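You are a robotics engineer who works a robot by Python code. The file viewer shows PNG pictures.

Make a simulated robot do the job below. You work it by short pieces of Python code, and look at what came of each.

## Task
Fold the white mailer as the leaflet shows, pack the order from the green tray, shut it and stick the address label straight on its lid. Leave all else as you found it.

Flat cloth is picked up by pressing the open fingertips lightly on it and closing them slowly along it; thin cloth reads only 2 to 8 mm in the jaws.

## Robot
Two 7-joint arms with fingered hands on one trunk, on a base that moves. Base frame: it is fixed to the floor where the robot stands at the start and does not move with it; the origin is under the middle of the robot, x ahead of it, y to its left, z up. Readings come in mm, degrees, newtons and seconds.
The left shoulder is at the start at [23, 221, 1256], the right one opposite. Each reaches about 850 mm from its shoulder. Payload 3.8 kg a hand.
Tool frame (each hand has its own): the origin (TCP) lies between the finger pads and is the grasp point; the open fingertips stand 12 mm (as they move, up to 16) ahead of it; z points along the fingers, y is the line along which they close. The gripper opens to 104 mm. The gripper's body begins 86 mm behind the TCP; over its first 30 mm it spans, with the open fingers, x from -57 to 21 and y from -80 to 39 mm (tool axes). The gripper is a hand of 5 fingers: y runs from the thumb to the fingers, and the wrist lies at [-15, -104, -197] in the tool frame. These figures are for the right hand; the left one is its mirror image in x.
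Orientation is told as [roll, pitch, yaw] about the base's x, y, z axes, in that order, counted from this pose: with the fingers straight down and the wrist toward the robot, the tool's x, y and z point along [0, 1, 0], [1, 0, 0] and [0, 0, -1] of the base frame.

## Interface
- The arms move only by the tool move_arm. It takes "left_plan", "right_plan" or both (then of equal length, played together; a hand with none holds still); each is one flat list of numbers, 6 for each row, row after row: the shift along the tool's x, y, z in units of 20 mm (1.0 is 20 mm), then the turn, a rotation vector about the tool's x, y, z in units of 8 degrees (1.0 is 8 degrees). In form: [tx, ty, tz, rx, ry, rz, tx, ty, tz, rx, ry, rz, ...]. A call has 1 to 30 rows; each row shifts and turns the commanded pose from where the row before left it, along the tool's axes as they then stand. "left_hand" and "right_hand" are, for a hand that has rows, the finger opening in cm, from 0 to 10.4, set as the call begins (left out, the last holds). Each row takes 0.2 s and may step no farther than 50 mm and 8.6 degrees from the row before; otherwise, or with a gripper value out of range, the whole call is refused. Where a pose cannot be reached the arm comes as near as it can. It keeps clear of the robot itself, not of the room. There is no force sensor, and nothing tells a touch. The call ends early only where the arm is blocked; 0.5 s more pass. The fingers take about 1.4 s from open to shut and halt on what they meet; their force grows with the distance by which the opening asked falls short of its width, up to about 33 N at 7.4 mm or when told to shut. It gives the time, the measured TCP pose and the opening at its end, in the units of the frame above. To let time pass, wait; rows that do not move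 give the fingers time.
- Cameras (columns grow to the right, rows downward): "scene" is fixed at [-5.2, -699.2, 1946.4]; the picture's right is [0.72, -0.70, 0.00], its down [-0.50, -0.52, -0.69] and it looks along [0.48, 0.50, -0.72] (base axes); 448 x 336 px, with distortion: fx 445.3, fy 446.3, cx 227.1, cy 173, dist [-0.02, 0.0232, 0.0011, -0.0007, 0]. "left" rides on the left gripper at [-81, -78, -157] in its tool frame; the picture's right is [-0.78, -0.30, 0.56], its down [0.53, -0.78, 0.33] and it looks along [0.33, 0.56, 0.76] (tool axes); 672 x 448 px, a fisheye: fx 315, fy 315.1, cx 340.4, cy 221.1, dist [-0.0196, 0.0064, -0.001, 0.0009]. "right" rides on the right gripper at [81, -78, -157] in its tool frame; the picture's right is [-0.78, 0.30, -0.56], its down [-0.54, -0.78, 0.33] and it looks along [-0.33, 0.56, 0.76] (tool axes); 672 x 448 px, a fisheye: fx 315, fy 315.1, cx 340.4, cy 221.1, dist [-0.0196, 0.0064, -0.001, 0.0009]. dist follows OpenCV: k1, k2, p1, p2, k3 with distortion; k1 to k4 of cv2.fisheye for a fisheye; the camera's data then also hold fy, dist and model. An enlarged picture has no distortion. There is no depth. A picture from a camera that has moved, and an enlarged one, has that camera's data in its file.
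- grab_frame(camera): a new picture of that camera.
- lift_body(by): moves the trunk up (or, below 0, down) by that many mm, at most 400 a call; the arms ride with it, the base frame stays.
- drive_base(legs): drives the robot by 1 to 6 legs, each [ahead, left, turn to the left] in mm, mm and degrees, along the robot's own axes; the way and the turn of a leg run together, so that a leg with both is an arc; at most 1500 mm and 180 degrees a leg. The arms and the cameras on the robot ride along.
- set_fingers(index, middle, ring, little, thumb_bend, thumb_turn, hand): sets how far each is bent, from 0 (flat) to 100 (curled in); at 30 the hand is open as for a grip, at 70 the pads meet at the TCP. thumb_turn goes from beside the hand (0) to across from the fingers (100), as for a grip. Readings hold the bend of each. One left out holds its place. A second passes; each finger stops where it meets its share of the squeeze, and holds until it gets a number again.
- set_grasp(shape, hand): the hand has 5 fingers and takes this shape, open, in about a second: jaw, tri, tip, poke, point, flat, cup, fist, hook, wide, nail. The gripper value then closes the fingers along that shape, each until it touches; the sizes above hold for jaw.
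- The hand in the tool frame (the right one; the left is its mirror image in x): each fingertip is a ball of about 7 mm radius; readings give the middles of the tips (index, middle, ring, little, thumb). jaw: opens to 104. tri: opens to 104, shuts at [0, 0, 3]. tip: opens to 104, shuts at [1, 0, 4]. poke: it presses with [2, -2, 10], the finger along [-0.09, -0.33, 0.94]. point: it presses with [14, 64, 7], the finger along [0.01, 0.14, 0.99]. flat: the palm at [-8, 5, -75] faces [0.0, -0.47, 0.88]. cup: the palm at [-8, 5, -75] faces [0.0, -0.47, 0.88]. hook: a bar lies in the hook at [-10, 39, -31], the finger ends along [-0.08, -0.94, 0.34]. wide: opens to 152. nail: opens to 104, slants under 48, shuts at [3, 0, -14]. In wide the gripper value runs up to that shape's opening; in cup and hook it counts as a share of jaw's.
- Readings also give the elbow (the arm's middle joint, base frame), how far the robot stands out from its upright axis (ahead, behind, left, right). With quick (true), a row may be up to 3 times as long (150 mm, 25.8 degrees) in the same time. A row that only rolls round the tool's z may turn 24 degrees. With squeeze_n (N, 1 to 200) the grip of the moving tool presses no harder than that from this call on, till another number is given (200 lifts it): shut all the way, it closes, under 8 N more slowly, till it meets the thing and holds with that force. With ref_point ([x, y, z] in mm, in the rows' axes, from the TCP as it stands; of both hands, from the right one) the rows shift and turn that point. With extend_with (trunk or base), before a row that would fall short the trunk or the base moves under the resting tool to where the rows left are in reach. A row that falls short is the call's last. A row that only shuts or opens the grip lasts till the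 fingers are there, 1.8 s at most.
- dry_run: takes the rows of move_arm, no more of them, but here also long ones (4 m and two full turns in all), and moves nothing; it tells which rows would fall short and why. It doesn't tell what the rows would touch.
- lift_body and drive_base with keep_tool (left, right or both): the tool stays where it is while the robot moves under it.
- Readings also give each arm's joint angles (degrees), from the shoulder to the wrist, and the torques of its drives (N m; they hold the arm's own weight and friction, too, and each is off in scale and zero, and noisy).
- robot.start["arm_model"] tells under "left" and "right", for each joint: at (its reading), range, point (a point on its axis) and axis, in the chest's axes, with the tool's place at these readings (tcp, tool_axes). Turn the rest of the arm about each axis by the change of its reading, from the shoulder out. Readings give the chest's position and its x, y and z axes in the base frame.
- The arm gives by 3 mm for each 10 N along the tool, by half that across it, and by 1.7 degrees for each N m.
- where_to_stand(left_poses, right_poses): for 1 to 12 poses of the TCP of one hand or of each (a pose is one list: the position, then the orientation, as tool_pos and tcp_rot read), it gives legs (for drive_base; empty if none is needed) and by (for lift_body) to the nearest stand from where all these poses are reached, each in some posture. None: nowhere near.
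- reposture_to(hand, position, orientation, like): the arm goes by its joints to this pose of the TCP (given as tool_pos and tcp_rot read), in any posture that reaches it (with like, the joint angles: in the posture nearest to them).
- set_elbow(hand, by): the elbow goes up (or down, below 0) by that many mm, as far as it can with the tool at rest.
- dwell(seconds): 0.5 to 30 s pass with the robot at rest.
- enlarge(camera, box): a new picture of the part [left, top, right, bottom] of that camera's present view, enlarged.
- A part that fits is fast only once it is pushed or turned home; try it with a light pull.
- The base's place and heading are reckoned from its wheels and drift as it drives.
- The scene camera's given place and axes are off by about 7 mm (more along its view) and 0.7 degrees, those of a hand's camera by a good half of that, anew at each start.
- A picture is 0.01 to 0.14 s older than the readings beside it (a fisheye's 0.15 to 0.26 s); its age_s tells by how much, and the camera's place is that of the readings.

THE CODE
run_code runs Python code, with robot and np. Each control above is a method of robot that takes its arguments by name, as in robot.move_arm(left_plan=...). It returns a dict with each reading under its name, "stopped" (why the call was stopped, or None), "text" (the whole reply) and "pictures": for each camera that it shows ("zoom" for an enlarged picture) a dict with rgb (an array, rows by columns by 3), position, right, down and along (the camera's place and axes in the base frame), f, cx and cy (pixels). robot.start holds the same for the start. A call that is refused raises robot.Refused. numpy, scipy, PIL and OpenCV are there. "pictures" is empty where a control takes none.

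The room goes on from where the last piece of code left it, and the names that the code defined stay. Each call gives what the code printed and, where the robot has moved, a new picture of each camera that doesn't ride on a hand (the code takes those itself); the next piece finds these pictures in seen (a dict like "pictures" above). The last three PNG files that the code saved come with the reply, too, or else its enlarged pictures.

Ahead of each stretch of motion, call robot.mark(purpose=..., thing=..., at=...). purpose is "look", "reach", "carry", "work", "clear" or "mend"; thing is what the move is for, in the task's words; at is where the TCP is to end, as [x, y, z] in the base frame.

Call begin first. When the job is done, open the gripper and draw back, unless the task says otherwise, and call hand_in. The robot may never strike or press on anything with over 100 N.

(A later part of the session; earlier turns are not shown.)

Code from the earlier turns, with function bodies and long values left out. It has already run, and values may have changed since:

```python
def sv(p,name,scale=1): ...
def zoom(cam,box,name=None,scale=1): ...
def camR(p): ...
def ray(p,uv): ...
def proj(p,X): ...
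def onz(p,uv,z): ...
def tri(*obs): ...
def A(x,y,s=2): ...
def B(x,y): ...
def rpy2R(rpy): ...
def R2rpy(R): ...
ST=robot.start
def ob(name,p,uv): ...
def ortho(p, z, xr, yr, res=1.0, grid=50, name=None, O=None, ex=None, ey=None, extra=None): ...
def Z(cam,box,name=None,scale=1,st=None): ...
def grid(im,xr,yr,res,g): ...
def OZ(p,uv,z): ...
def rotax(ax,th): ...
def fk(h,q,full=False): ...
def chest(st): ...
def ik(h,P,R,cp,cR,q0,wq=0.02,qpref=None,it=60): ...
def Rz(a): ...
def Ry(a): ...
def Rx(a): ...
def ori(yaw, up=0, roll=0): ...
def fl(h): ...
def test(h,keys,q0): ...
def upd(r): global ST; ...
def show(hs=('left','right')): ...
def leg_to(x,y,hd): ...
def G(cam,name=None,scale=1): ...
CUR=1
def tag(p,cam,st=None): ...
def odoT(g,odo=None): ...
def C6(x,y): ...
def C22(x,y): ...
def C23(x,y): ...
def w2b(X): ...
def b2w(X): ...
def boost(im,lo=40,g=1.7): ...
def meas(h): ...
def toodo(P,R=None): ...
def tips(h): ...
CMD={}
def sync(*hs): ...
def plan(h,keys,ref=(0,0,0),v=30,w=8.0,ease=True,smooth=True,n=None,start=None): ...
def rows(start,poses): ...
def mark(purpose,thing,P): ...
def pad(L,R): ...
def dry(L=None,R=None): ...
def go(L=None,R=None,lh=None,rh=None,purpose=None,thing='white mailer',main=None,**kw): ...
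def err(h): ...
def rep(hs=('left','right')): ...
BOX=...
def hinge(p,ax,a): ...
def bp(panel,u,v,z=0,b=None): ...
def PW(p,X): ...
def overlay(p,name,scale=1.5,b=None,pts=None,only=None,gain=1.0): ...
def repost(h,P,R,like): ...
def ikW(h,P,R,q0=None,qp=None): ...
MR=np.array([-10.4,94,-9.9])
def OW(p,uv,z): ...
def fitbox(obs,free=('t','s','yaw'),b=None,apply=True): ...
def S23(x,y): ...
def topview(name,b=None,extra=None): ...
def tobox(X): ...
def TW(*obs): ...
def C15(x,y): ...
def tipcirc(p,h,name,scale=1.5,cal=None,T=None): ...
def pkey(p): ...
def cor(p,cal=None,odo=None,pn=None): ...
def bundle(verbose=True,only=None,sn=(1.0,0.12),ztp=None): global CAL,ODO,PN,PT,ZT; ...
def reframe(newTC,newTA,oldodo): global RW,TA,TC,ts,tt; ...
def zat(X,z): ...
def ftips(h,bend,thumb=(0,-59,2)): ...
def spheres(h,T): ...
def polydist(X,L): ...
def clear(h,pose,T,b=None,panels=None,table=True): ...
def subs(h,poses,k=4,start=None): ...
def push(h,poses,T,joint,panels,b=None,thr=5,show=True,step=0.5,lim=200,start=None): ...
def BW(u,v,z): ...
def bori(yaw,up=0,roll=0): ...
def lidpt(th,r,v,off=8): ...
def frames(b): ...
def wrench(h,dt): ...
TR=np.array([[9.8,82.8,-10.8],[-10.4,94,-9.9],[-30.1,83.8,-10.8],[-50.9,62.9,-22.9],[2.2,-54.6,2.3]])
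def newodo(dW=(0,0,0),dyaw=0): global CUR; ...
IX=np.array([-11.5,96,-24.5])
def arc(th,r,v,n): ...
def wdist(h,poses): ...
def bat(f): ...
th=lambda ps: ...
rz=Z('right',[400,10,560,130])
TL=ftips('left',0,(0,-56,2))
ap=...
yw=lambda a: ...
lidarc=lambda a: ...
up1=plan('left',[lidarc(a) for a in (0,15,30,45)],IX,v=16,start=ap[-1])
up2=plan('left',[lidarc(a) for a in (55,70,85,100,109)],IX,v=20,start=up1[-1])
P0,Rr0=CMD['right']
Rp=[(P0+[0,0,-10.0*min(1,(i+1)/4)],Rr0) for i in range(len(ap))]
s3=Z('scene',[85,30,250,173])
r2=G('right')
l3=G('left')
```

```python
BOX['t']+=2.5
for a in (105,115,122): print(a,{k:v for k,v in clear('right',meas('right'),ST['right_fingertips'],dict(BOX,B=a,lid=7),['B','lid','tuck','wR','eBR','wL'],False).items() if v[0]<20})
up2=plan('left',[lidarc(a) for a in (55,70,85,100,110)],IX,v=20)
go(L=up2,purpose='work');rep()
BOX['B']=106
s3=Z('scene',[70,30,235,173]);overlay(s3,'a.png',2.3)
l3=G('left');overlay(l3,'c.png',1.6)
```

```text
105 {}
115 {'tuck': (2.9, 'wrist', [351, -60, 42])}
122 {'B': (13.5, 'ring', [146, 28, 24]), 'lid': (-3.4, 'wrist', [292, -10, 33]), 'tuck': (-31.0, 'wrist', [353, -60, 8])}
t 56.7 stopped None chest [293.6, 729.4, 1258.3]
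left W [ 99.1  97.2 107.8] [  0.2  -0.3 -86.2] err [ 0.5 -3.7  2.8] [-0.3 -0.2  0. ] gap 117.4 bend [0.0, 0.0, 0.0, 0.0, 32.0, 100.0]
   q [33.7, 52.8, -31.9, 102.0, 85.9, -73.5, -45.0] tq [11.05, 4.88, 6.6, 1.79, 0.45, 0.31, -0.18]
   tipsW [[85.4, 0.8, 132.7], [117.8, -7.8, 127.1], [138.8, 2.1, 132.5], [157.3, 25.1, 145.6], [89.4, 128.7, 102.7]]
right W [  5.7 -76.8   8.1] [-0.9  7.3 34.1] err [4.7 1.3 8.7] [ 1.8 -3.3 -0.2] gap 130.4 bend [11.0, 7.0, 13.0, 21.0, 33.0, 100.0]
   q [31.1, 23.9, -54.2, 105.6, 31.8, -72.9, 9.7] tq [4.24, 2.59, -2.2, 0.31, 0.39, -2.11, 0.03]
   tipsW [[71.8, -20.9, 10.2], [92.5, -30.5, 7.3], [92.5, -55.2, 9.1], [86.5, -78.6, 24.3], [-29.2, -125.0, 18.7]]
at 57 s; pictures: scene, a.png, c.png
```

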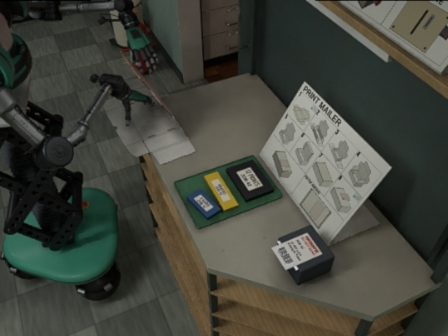

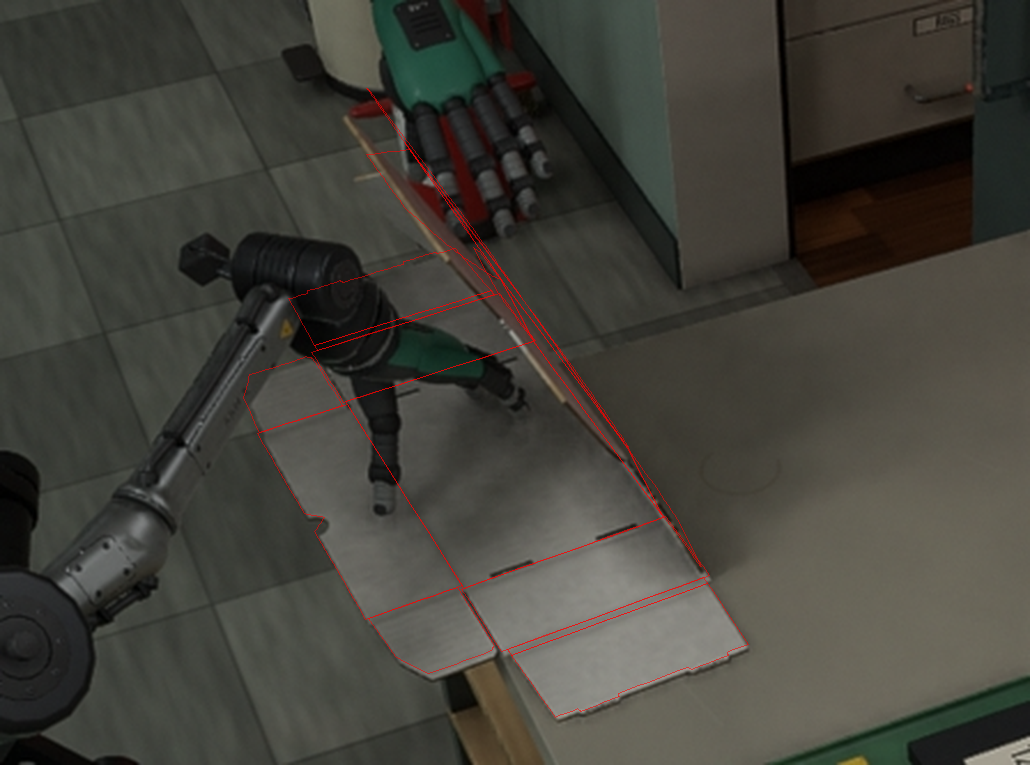

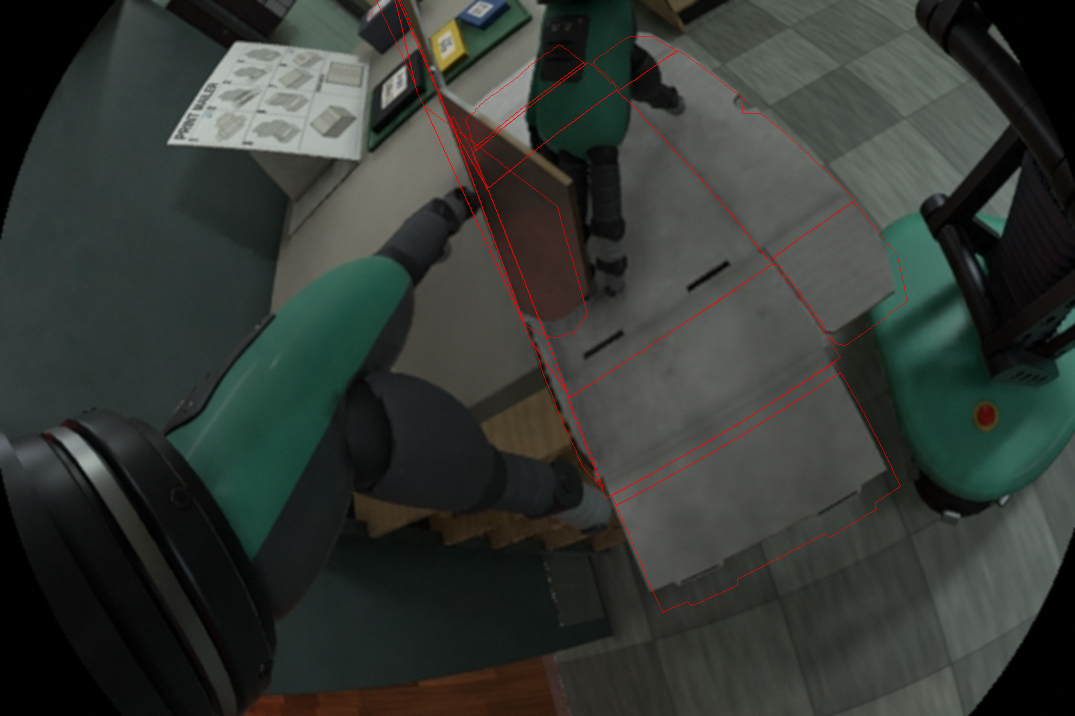

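```python
fitbox([(s3,S23(346,117),'tuck',354,85),(s3,S23(709,577),'eBR',80,-182),(s3,S23(565,402),'wR',263,-166),(s3,S23(625,462),'wR',209,-166),(s3,S23(511,569),'base',-39.5,-110.5),(s3,S23(617,532),'base',39.5,-110.5),(s3,S23(558,718),'iR',-69.3,-262),(s3,S23(748,648),'iR',69.3,-262),(l3,C6(571,181),'wL',263,166),(l3,C6(527,315),'B',145,114)],free=('t','s','yaw','B','lid','wL'))
bk=plan('left',[lidarc(a) for a in (100,85,68)],IX,v=22)
go(L=bk,purpose='clear');rep(['left'])
BOX['B']=88;BOX['lid']=0
s3=Z('scene',[70,30,235,173]);overlay(s3,'a.png',2.3)
l3=G('left');overlay(l3,'c.png',1.6)
```

```text
{'t': 60.7, 's': -105.3, 'yaw': 3.8, 'B': 107.1, 'lid': 10.3, 'wL': 19.5} res [0.2 0.5 1.6 2.7 2.1 2.  3.3 2.3 0.4 1.6]
t 58.4 stopped None chest [293.5, 729.5, 1258.3]
left W [187.9  90.5  92.8] [  0.1  -3.4 -83.7] err [-0.3 -1.9  1.6] [ 0.  -0.1 -0. ] gap 121.5 bend [0.0, 0.0, 0.0, 0.0, 32.0, 100.0]
   q [45.1, 40.3, -34.1, 76.6, 84.7, -75.3, -56.4] tq [14.35, 4.4, 6.56, 3.25, 0.71, 0.69, -0.03]
   tipsW [[190.5, -7.0, 126.4], [211.1, -12.4, 117.8], [231.7, -1.3, 122.7], [249.0, 23.2, 134.6], [176.9, 121.2, 86.0]]
at 59 s; pictures: scene, a.png, c.png
```

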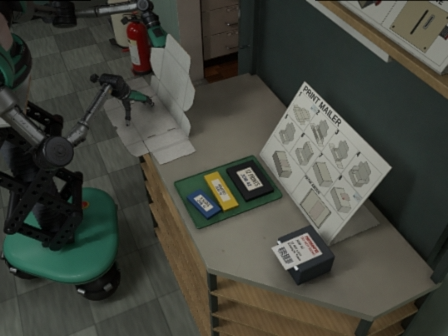

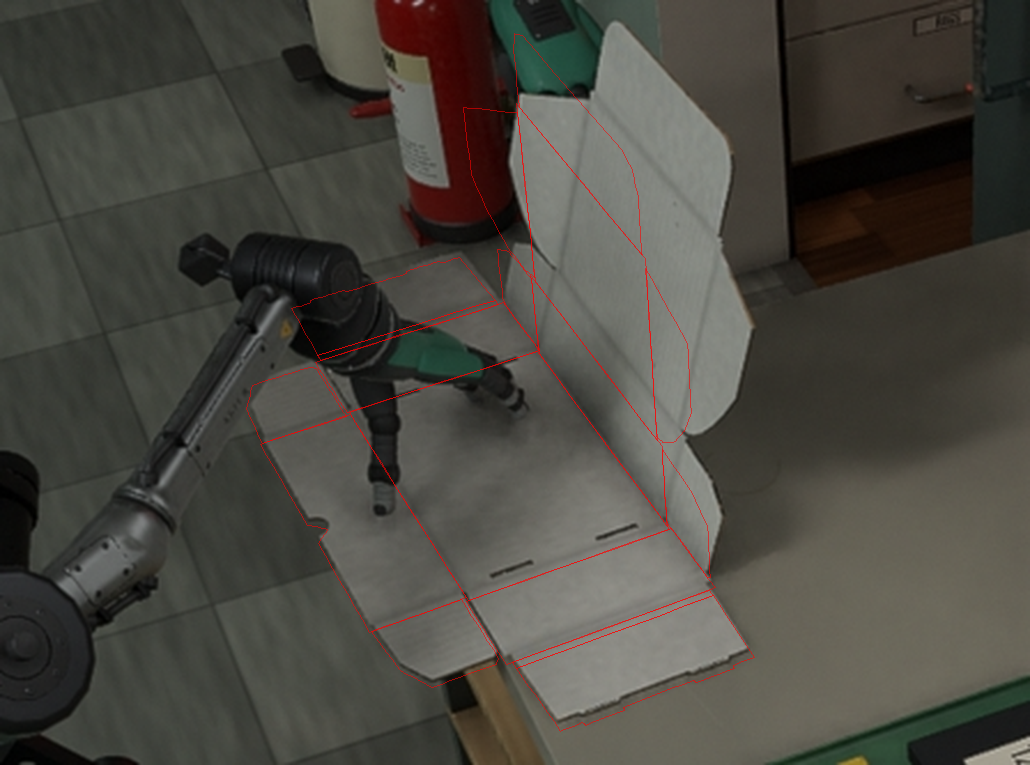

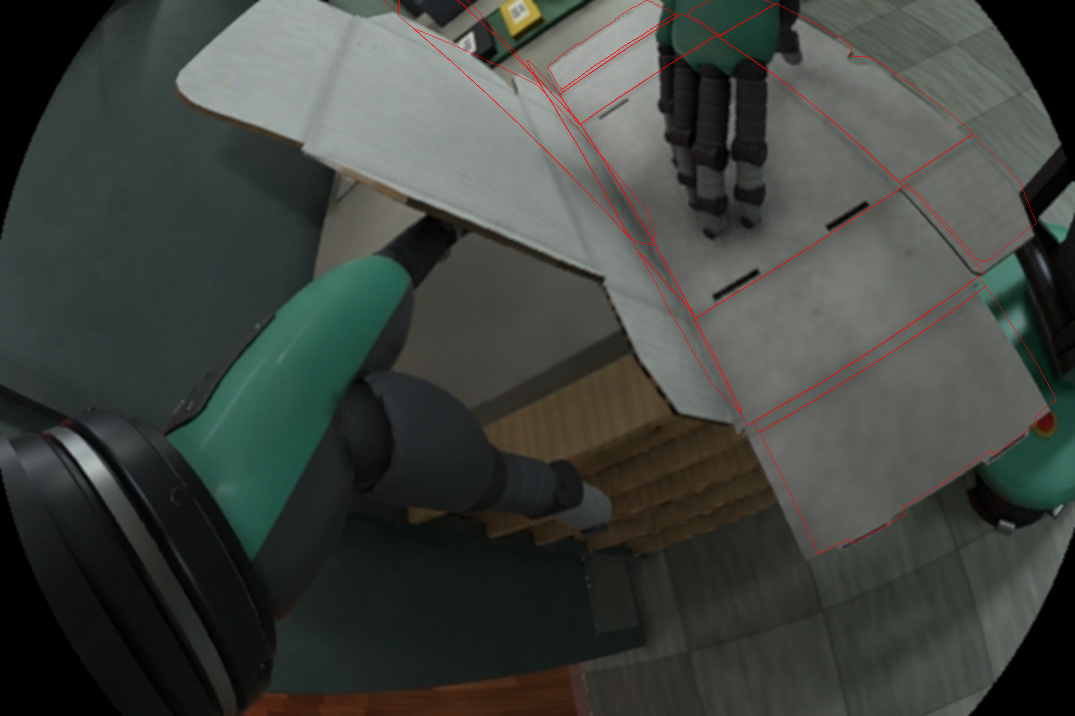

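```python
def sobs(p,f,L): return [(p,f(x,y),k,u,v) for x,y,k,u,v in L]
BOX['B']=68
o=sobs(s3,S23,[(511,569,'base',-39.5,-110.5),(617,532,'base',39.5,-110.5),(558,719,'iR',-69.3,-262),(748,649,'iR',69.3,-262),(521,94,'wL',263,166),(753,323,'wR',263,-166),(555,268,'lid',146,106),(685,432,'lid',146,-106),(721,238,'lid',290,-106),(591,91,'lid',290,106),(516,243,'eBL',126.5,184),(720,512,'eBR',126.5,-184),(434,680,'eFR',-126.5,-184)])
fitbox(o,free=('t','s','yaw','B','lid','wL'),apply=False)
o+=sobs(l3,C6,[(847,216,'base',-39.5,110.5),(736,284,'base',39.5,110.5),(604,279,'lid',146,106),(304,150,'lid',290,106),(678,413,'eBL',126.5,184),(808,558,'iL',69.3,262)])
fitbox(o,free=('t','s','z','yaw','B','lid','wL'))
print({k:v for k,v in clear('left',meas('left'),TL).items() if v[0]<15})
bk=plan('left',[lidarc(a) for a in (55,40)],IX,v=22)
go(L=bk,purpose='clear');rep(['left'])
s3=Z('scene',[70,30,235,173]);overlay(s3,'a.png',2.3)
l3=G('left');overlay(l3,'c.png',1.6)
```

```text
{'t': 62.4, 's': -97.2, 'yaw': 3.7, 'B': 72.2, 'lid': 1.3, 'wL': 27.1} res [0.2 0.1 0.8 0.8 1.2 0.3 0.9 1.2 0.4 0.6 0.6 1.  0.9]
{'t': 64.1, 's': -101.7, 'z': 0.1, 'yaw': 3.4, 'B': 73.1, 'lid': 0.9, 'wL': 28.8} res [1.2 1.2 2.  1.7 0.2 1.5 1.9 0.3 1.6 0.4 0.6 2.1 0.7 1.9 1.8 4.9 0.4 1.6 4.5]
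{'lid': (5.2, 'index', [217, 109, -14]), 'wL': (5.2, 'index', [217, 102, -14])}
t 60.4 stopped None chest [293.9, 729.6, 1258.3]
left W [225.8  92.5  42.3] [ -0.   -7.5 -74. ] err [-0.4 -1.8 -0.5] [ 0.3  0.1 -0.2] gap 117.6 bend [0.0, 0.0, 0.0, 0.0, 32.0, 100.0]
   q [43.3, 35.4, -32.4, 65.1, 83.4, -65.5, -59.5] tq [15.2, 4.28, 5.23, 4.45, 0.58, 0.76, 0.05]
   tipsW [[239.7, 1.0, 78.8], [265.5, -3.0, 74.7], [283.8, 11.8, 79.0], [296.6, 39.5, 89.1], [210.0, 120.4, 33.3]]
at 60 s; pictures: scene, a.png, c.png
```

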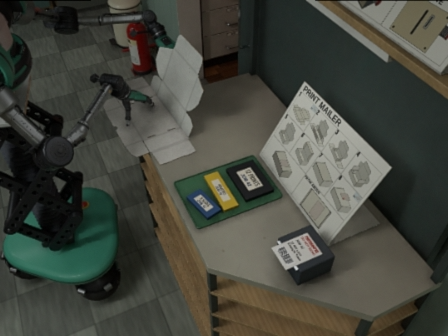

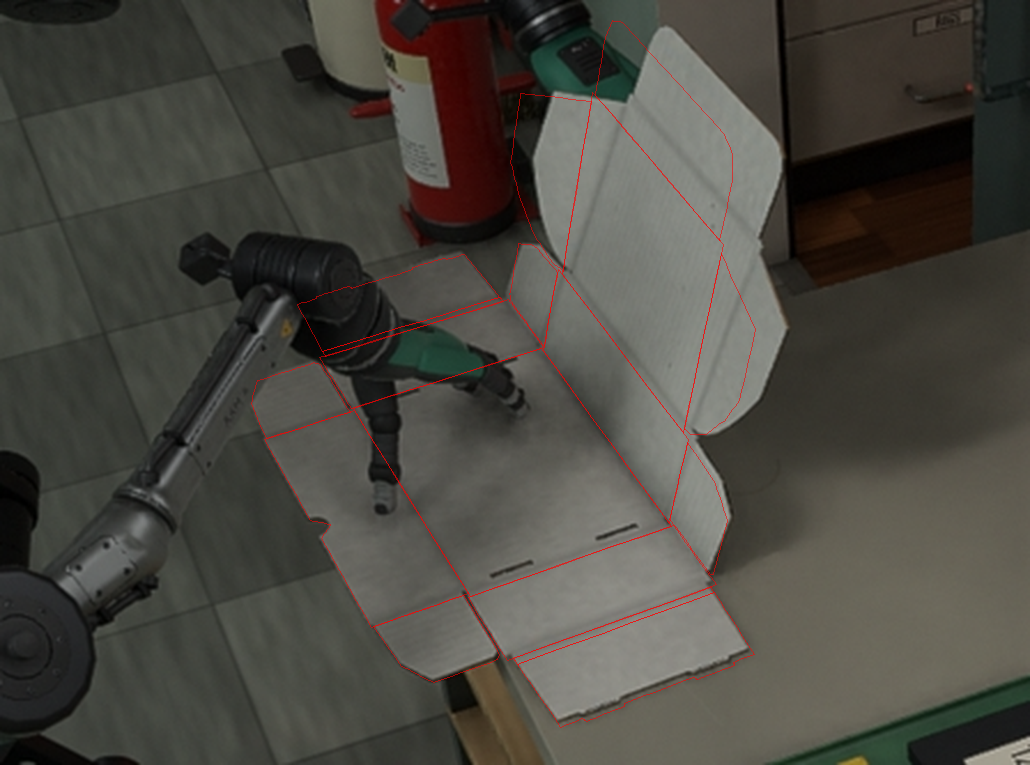

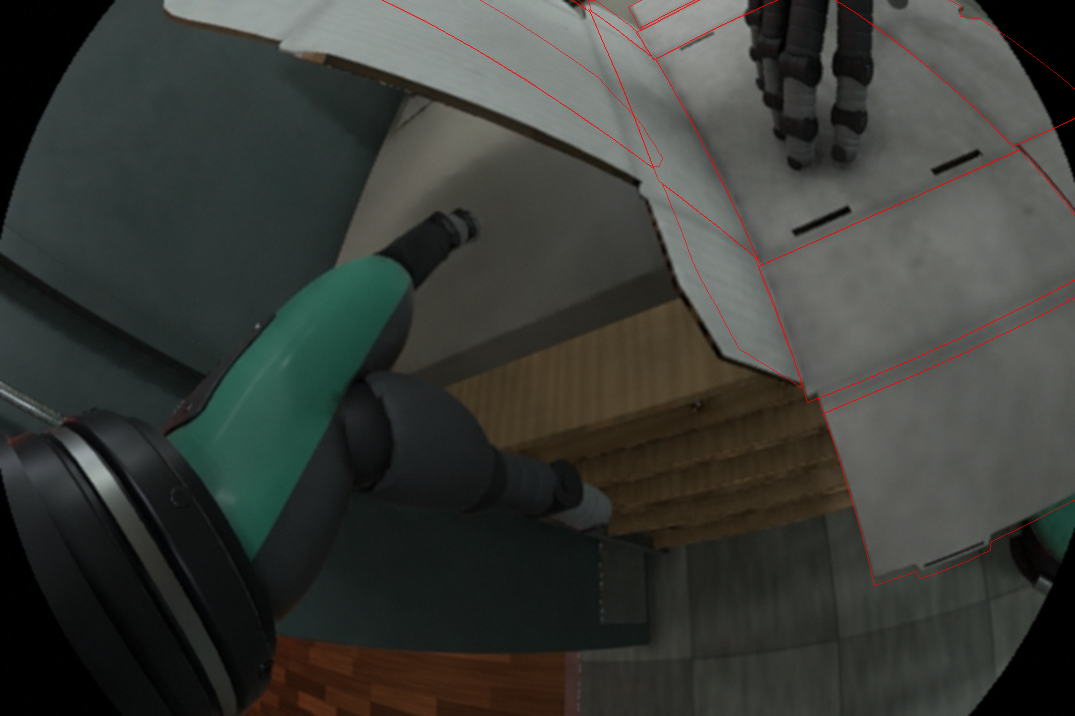

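```python
o=sobs(s3,S23,[(511,569,'base',-39.5,-110.5),(617,532,'base',39.5,-110.5),(558,719,'iR',-69.3,-262),(748,649,'iR',69.3,-262),(552,92,'wL',263,166),(788,326,'wR',263,-166),(566,269,'lid',146,106),(694,431,'lid',146,-106),(762,243,'lid',290,-106),(627,98,'lid',290,106),(524,243,'eBL',126.5,184),(731,515,'eBR',126.5,-184),(434,680,'eFR',-126.5,-184)])
fitbox(o,free=('t','s','z','yaw','B','lid','wL'),apply=False)
BOX['z']=0.8;fitbox(o,free=('t','s','yaw','B','lid','wL'))
r2=G('right');overlay(r2,'b.png',1.6);overlay(l3,'a.png',1.6)
for u,yaw,up in ((-30,10,-8),(-30,20,-8),(-25,15,-5),(-35,15,-10)):
    R_=bori(yaw,up);ps=(BW(u,-10,8)-R_@MR,R_)
    print(u,yaw,up,wdist('right',[ps]))
    for a in (135,142): print('   ',a,{k:v for k,v in clear('right',ps,TR,dict(BOX,B=a,lid=8),['B','lid','tuck','wR','eBR','wL','F','eFR'],False).items() if v[0]<15})
```

```text
{'t': 64.8, 's': -86.2, 'z': -9.0, 'yaw': 3.8, 'B': 64.3, 'lid': 0.5, 'wL': 29.8} res [0.2 0.3 0.4 0.4 0.2 0.2 1.  0.8 0.3 0.5 0.6 0.2 0.6]
{'t': 61.8, 's': -98.0, 'yaw': 3.7, 'B': 64.7, 'lid': 0.4, 'wL': 29.7} res [0.4 0.3 1.1 0.8 1.  0.3 0.9 0.8 0.2 1.4 0.6 0.4 0.9]
-30 10 -8 [342]
    135 {}
    142 {'tuck': (8.9, 'wrist', [364, -43, 44])}
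-30 20 -8 [349]
    135 {}
    142 {'tuck': (3.7, 'wrist', [357, -71, 40])}
-25 15 -5 [346]
    135 {}
    142 {'tuck': (-6.7, 'wrist', [356, -56, 30])}
-35 15 -10 [343]
    135 {'F': (12.0, 'index', [-62, 3, 16])}
    142 {'F': (12.0, 'index', [-62, 3, 16])}
at 60 s; pictures: b.png, a.png
```

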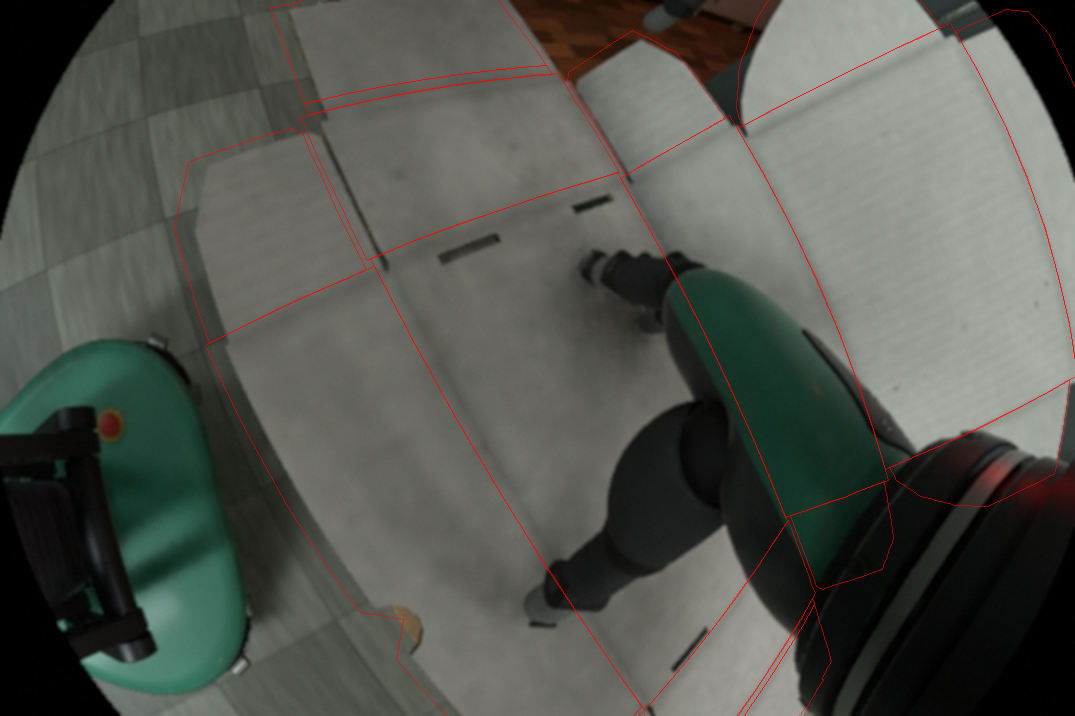

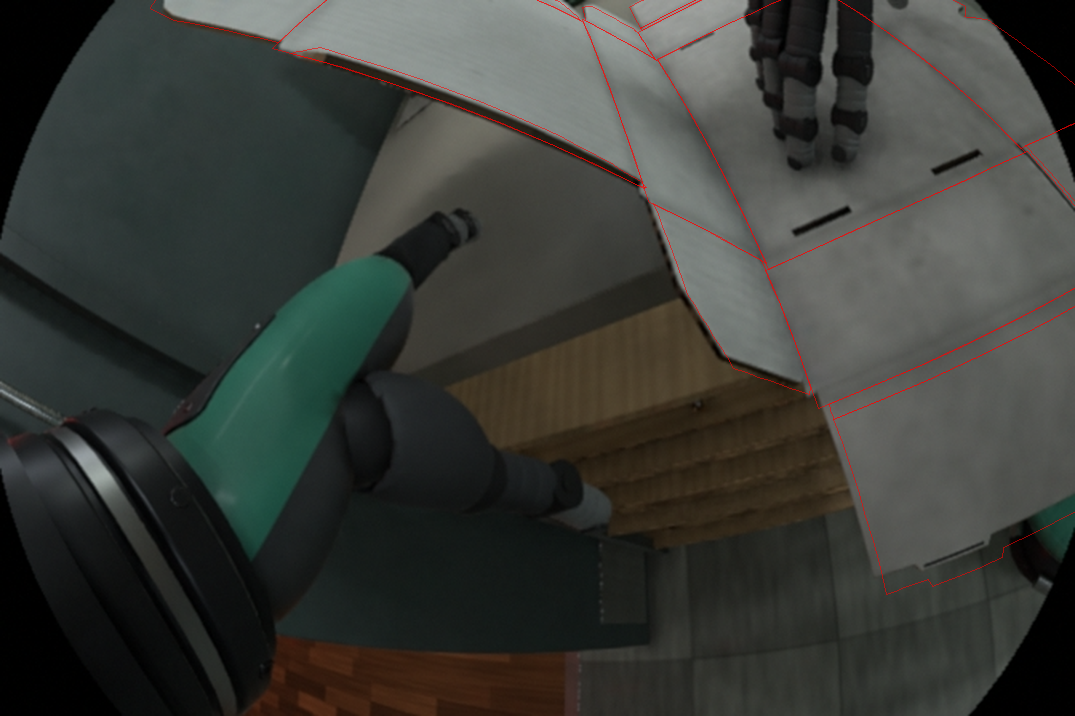

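```python
p0=CMD['right'][0]+CMD['right'][1]@MR;print(p0,tobox(p0))
Rp=plan('right',[(zat(p0,18),bori(30,9)),(BW(0,25,34),bori(22,6)),(BW(-33,-10,26),bori(12,-3))],MR,v=24)
Rp+=plan('right',[(BW(-33,-10,-5),bori(12,-5))],MR,v=9,ease=False,start=Rp[-1])
push('right',Rp,TR,None,None,thr=3)
lid2=lambda a:(arc(a,102,88,-9),bori(-90,np.interp(a,[60,90,140],[-5,0,8])))
La=plan('left',[lid2(56)],IX,v=20,n=len(Rp))
up3=plan('left',[lid2(a) for a in (65,80,95,110,125,135,141)],IX,v=20,start=La[-1])
b_=push('left',La+up3,TL,'B',['B','lid','wL','eBL','tuck'],thr=9)
print(wdist('left',La+up3));dry(La+up3,Rp)
```

```text
[ 84.5 -33.3  -8.7] [26.9 63.1 -8.7]
0  {'base': (-7.1, 'middle', [27, 63, 1]), 'table': (-4.5, 'middle')}
1  {}
2  {}
3  {}
4  {}
5  {}
6  {}
7  {}
8  {'base': (0.7, 'middle', [-33, -10, 9])}
9  {'base': (-7.1, 'middle', [-33, -10, 1]), 'table': (-4.5, 'middle')}
10  {'base': (-7.4, 'index', [-55, 6, 1]), 'table': (-7.6, 'index')}
0 64.67374498797221 {}
1 64.67374498797221 {}
2 64.67374498797221 {}
3 64.67374498797221 {}
4 64.67374498797221 {}
5 64.67374498797221 {}
6 64.67374498797221 {}
7 64.67374498797221 {}
8 64.67374498797221 {}
9 64.67374498797221 {}
10 64.67374498797221 {}
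11 64.67374498797221 {'lid': (2.5, 'index', [186, 107, -12]), 'wL': (2.5, 'index', [186, 101, -11])}
12 73.17374498797221 {'lid': (0.3, 'index', [187, 107, -9]), 'wL': (0.3, 'index', [187, 102, -9])}
13 82.67374498797221 {'lid': (0.1, 'index', [188, 107, -9]), 'wL': (0.1, 'index', [188, 102, -8])}
14 92.67374498797221 {'lid': (0.5, 'index', [176, 88, -9]), 'wL': (1.1, 'index', [188, 101, -9])}
15 103.17374498797221 {'lid': (0.4, 'index', [176, 88, -8]), 'wL': (3.2, 'index', [188, 100, -11])}
16 113.67374498797221 {'lid': (0.3, 'index', [177, 88, -8]), 'wL': (4.9, 'index', [185, 95, -9])}
17 124.17374498797221 {'lid': (0.2, 'index', [176, 88, -8]), 'wL': (6.5, 'index', [184, 94, -10])}
18 134.6737449879722 {'lid': (0.1, 'index', [176, 88, -8]), 'wL': (7.8, 'index', [181, 91, -7])}
19 140.6737449879722 {'lid': (0.5, 'index', [176, 88, -9]), 'wL': (8.5, 'index', [180, 91, -8])}
[554 554 554 554 554 554 554 554 554 554 554 543 524 504 484 466 449 434 422 417]
dry 20 rows: every row is in reach
left fingertips at the last pose, as now bent (base frame): [[729.0, 561.0, 923.0], [749.0, 546.0, 917.0], [772.0, 549.0, 923.0], [797.0, 560.0, 940.0], [767.0, 687.0, 913.0]]
right fingertips at the last pose, as now bent (base frame): [[664.0, 498.0, 847.0], [673.0, 476.0, 846.0], [658.0, 457.0, 844.0], [638.0, 441.0, 856.0], [521.0, 473.0, 824.0]]
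at 60 s; pictures: scene
```

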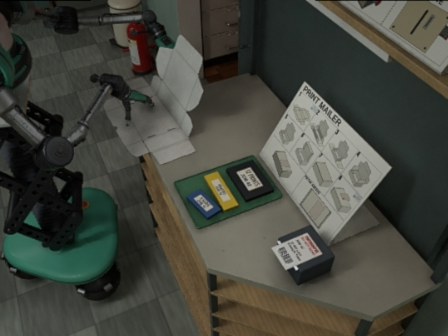

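```python
go(La,Rp,purpose='work');rep(['right'])
go(L=up3,purpose='work');rep()
BOX.update(B=139,lid=6)
s3=Z('scene',[70,50,235,193]);overlay(s3,'a.png',2.3)
l3=G('left');overlay(l3,'c.png',1.6)
r2=G('right');overlay(r2,'b.png',1.6)
```

```text
t 63.3 stopped None chest [293.7, 729.8, 1258.9]
right W [ -61.1 -125.6  -14.2] [-0.3 -7.6 15.4] err [ 1.5 -0.4  8.9] [ 0.4 -2.6 -0.3] gap 129.6 bend [12.0, 8.0, 13.0, 21.0, 13.0, 100.0]
   q [5.8, 40.3, -48.4, 124.7, 4.2, -55.5, 34.9] tq [1.73, 4.74, -1.39, 0.53, 1.02, -1.55, 0.12]
   tipsW [[14.9, -93.7, 8.4], [31.9, -111.8, 7.4], [25.5, -134.2, 7.2], [8.8, -155.2, 17.9], [-110.0, -161.3, -19.1]]
t 65.6 stopped None chest [292.6, 730.6, 1258.6]
left W [63.  88.4 63. ] [  0.3   7.7 -86.2] err [ 0.5 -0.5  1.2] [-0.3 -0.3  0.1] gap 119.9 bend [0.0, 0.0, 0.0, 0.0, 32.0, 100.0]
   q [32.0, 52.4, -38.4, 107.3, 75.7, -72.9, -37.4] tq [10.7, 4.7, 5.71, 3.13, 0.56, 0.46, -0.14]
   tipsW [[58.1, -12.7, 76.8], [81.8, -18.2, 67.4], [102.9, -9.1, 74.0], [121.4, 11.8, 90.0], [53.3, 120.3, 62.4]]
right W [ -60.8 -125.6  -16. ] [-0.2 -7.5 15.4] err [ 1.8 -0.3  7.1] [ 0.5 -2.5 -0.3] gap 133.9 bend [7.0, 7.0, 11.0, 21.0, 33.0, 100.0]
   q [5.8, 40.5, -48.3, 124.7, 4.5, -55.4, 34.8] tq [3.09, 3.24, -0.73, 1.54, 0.67, -1.12, 0.2]
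   tipsW [[18.8, -91.4, 10.7], [33.5, -111.4, 7.2], [27.2, -132.5, 6.5], [9.1, -155.1, 15.9], [-109.7, -160.7, -20.6]]
at 66 s; pictures: scene, a.png, c.png, b.png
```

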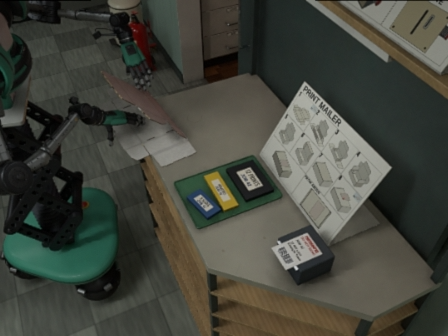

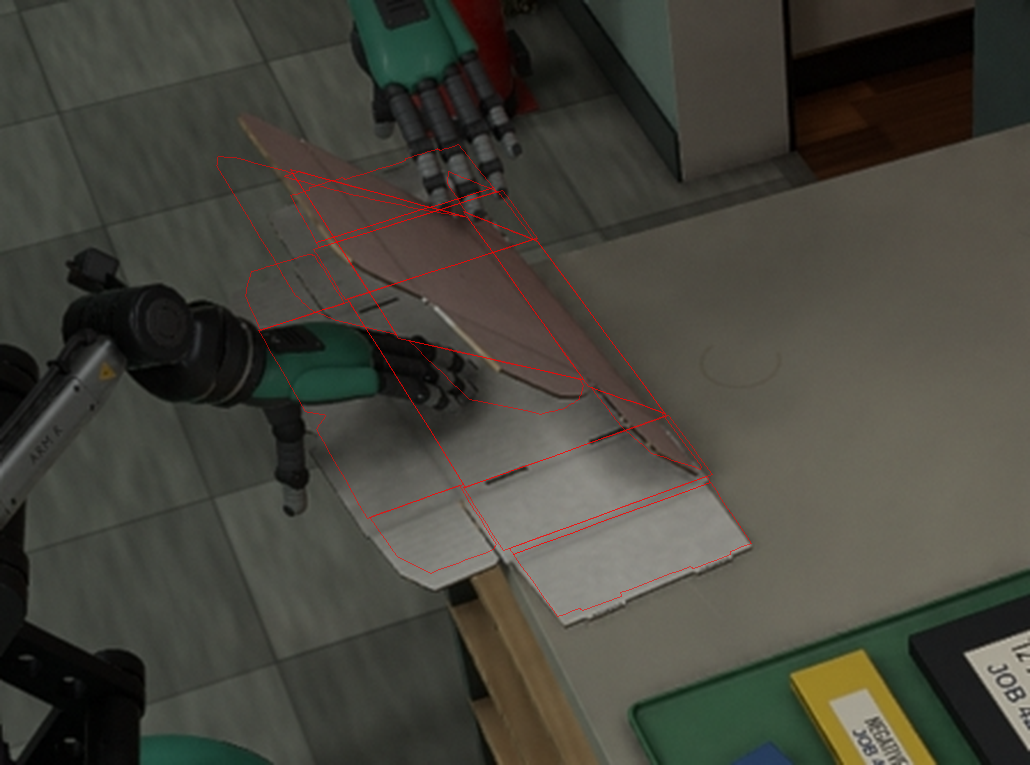

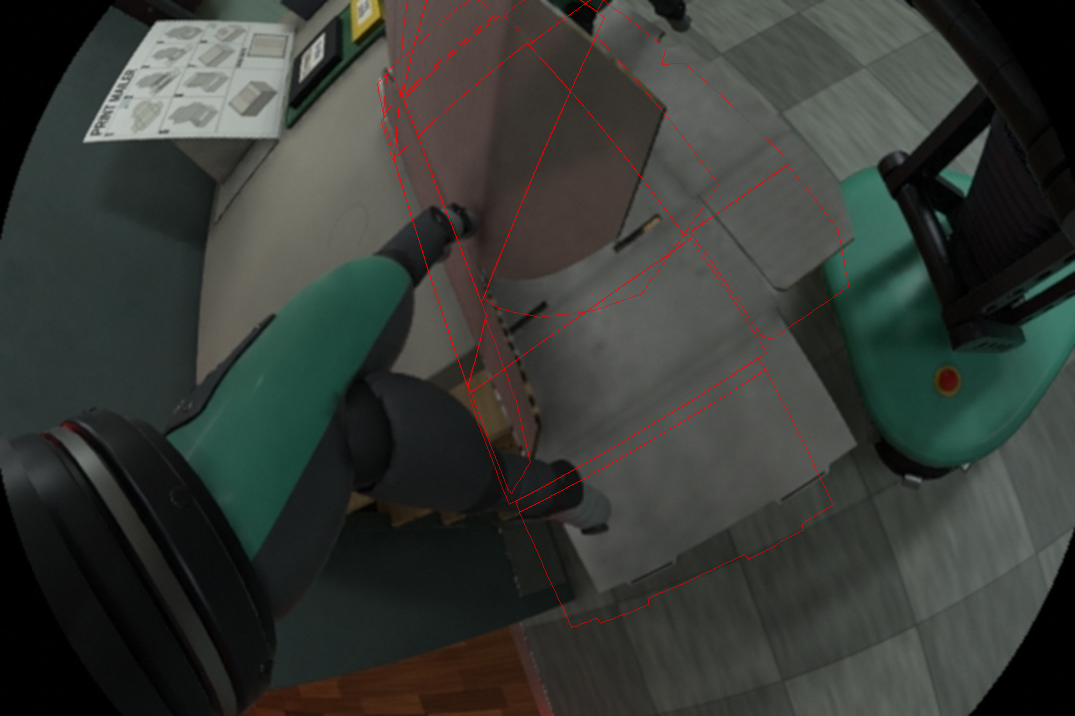

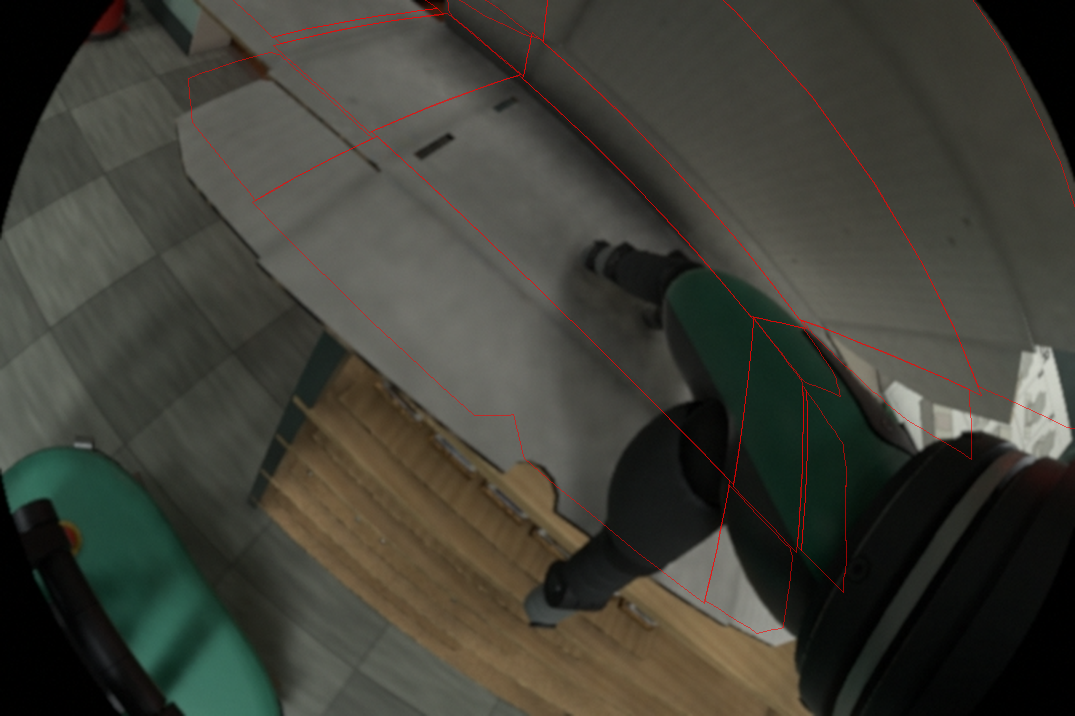

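```python
o=sobs(s3,S23,[(506,475,'base',-39.5,-110.5),(607,435,'base',39.5,-110.5),(378,305,'base',-39.5,110.5),(566,625,'iR',-69.3,-262),(751,546,'iR',69.3,-262),(436,588,'eFR',-126.5,-184),(498,368,'wR',263,-166),(565,396,'wR',209,-166),(590,385,'lid',146,-106),(428,298,'lid',290,-106),(654,451,'eBR',126.5,-184),(697,473,'eBR',82,-184)])
o+=sobs(l3,C6,[(638,232,'base',-39.5,110.5),(856,443,'iL',-69.3,262),(598,591,'iL',69.3,262),(665,107,'wL',263,166),(619,243,'wL',209,166),(539,420,'eBL',126.5,184)])
fitbox(o,free=('t','s','yaw','B','lid','wL'))
overlay(s3,'a.png',2.3)
print({k:v for k,v in clear('left',meas('left'),TL).items() if v[0]<15},{k:v for k,v in clear('right',meas('right'),TR).items() if v[0]<30})
```

```text
{'t': 51.3, 's': -111.8, 'yaw': 6.0, 'B': 131.9, 'lid': 2.6, 'wL': 25.4} res [1.2 1.7 1.3 1.9 1.8 1.  2.4 2.  0.7 3.4 1.7 1.5 0.4 2.1 2.8 0.8 2.8 2.6]
{'B': (10.4, 'middle', [149, 90, -18]), 'lid': (-1.3, 'index', [167, 100, -7]), 'wL': (0.7, 'index', [167, 98, -4])} {'base': (-4.3, 'index', [-35, 21, 4]), 'F': (15.7, 'thumb', [-170, -7, 2]), 'table': (-1.8, 'index')}
at 66 s; pictures: a.png
```

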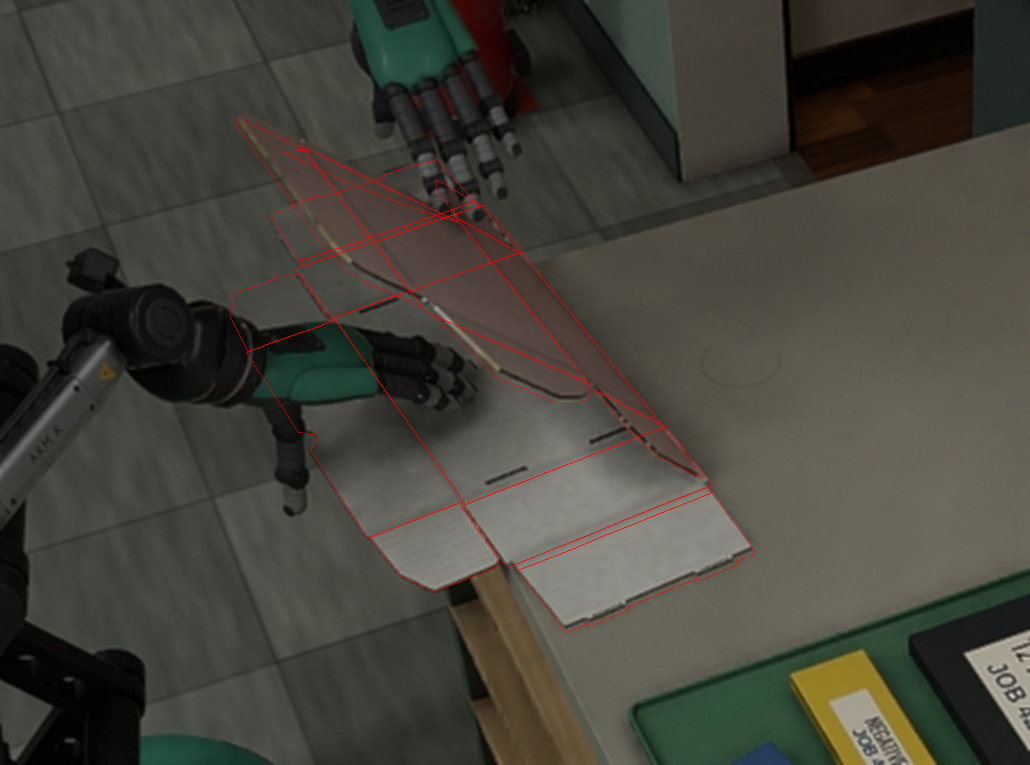

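```python
def polar(X):
    x=tobox(X);du=x[0]-75;dz=x[2]-1.5;r=np.hypot(du,dz);return np.degrees(np.arctan2(dz,du)+np.arcsin(9/r)),np.sqrt(r*r-81),x[1]
a0,r0,v0=polar(CMD['left'][0]+CMD['left'][1]@IX);print(a0,r0,v0)
Rk=CMD['left'][1]
Lp=plan('left',[(arc(a0+4.5,r0,v0,-9),Rk),(arc(a0+8.5,r0,v0,-9),Rk)],IX,v=8,ease=False)
Lp+=[Lp[-1]]*2
Lp+=plan('left',[(arc(a,r0,v0+d,-9),bori(-92,np.interp(a,[60,90,140],[-5,0,8]))) for a,d in ((130,0),(112,0),(95,2),(76,6))],IX,v=22,start=Lp[-1])
go(L=Lp,purpose='work');rep(['left'])
BOX.update(B=90,lid=0)
s3=Z('scene',[70,30,235,173]);overlay(s3,'a.png',2.3)
l3=G('left');overlay(l3,'c.png',1.6)
```

```text
134.89135435096873 91.51449810812568 100.48107897505034
t 68.3 stopped None chest [293.9, 730.3, 1256.6]
left W [148.8  98.2  59.8] [  0.2  -2.1 -86. ] err [-1.4 -2.5  0.1] [ 0.2 -0.2  0. ] gap 118.2 bend [0.0, 0.0, 0.0, 0.0, 32.0, 100.0]
   q [37.5, 44.7, -34.6, 84.8, 85.3, -71.9, -56.6] tq [12.81, 4.44, 6.57, 2.65, 0.66, 0.8, -0.1]
   tipsW [[143.5, 3.2, 87.8], [167.8, -6.0, 82.4], [188.8, 4.2, 87.6], [207.2, 27.6, 100.0], [139.1, 129.5, 53.7]]
at 68 s; pictures: scene, a.png, c.png
```

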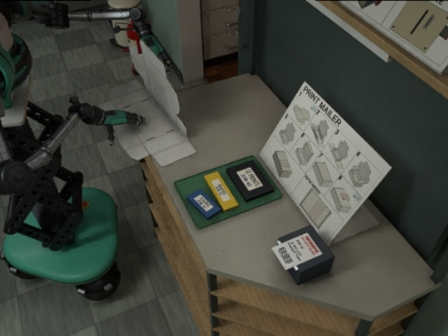

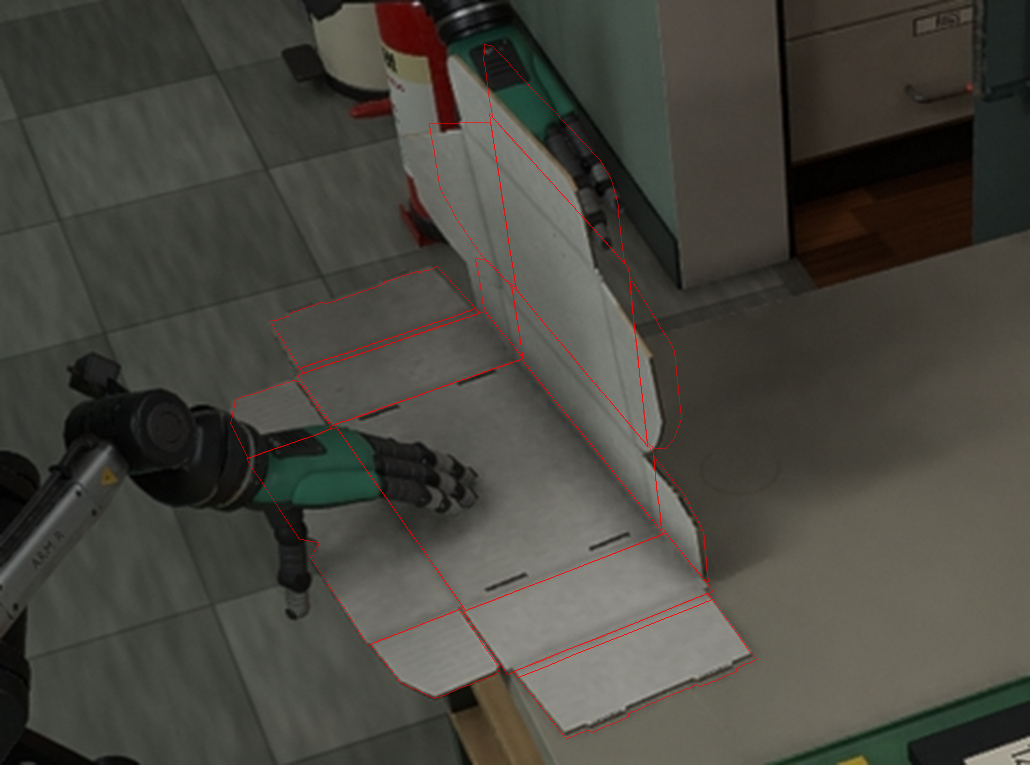

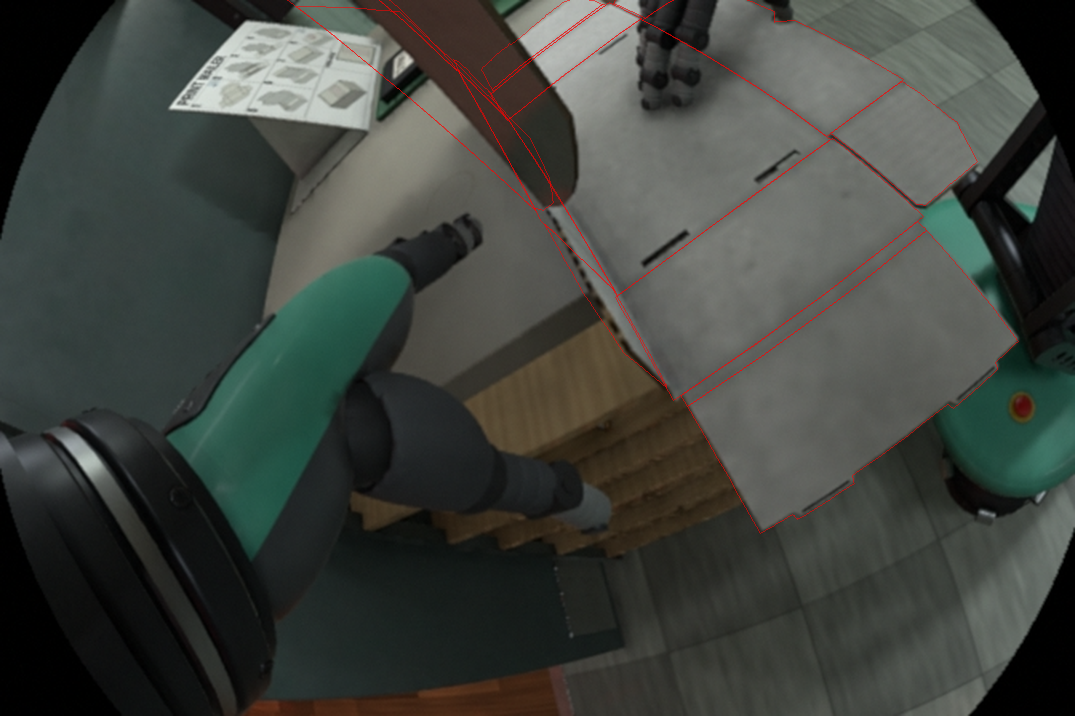

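```python
o=sobs(s3,S23,[(506,582,'base',-39.5,-110.5),(609,541,'base',39.5,-110.5),(378,412,'base',-39.5,110.5),(477,377,'base',39.5,110.5),(566,734,'iR',-69.3,-262),(751,654,'iR',69.3,-262),(436,696,'eFR',-126.5,-184),(651,356,'wR',263,-166),(646,452,'lid',146,-106),(597,268,'lid',290,-106),(461,127,'lid',290,106),(400,135,'wL',263,166)])
o+=sobs(l3,C6,[(777,166,'base',-39.5,110.5),(665,248,'base',39.5,110.5),(1017,340,'iL',-69.3,262),(762,530,'iL',69.3,262),(551,207,'B',145,114),(626,340,'eBL',126.5,184)])
fitbox(o,free=('t','s','yaw','B','lid','wL'))
overlay(s3,'a.png',2.3)
print(tobox(tips('right')),ST['robot x, y, heading'],tobox(b2w(odoT(CUR)[0]@np.r_[ST['robot x, y, heading'][:2],0]+odoT(CUR)[1])))
topview('b.png')
```

```text
{'t': 50.2, 's': -113.2, 'yaw': 5.9, 'B': 94.0, 'lid': 1.5, 'wL': 30.3} res [1.6 1.8 1.3 1.2 1.8 2.1 1.1 1.5 1.5 2.8 0.7 1.  0.9 1.  0.6 1.2 2.8 3.4]
[[ -35.4   23.3    7. ]
 [ -18.2    4.6    7.3]
 [ -26.4  -16.5    6.2]
 [ -44.7  -36.4   18.6]
 [-163.1  -30.1  -19. ]] [311.5, 717.7, -31.9] [-424.3  161.2 -850.7]
at 68 s; pictures: a.png, b.png
```

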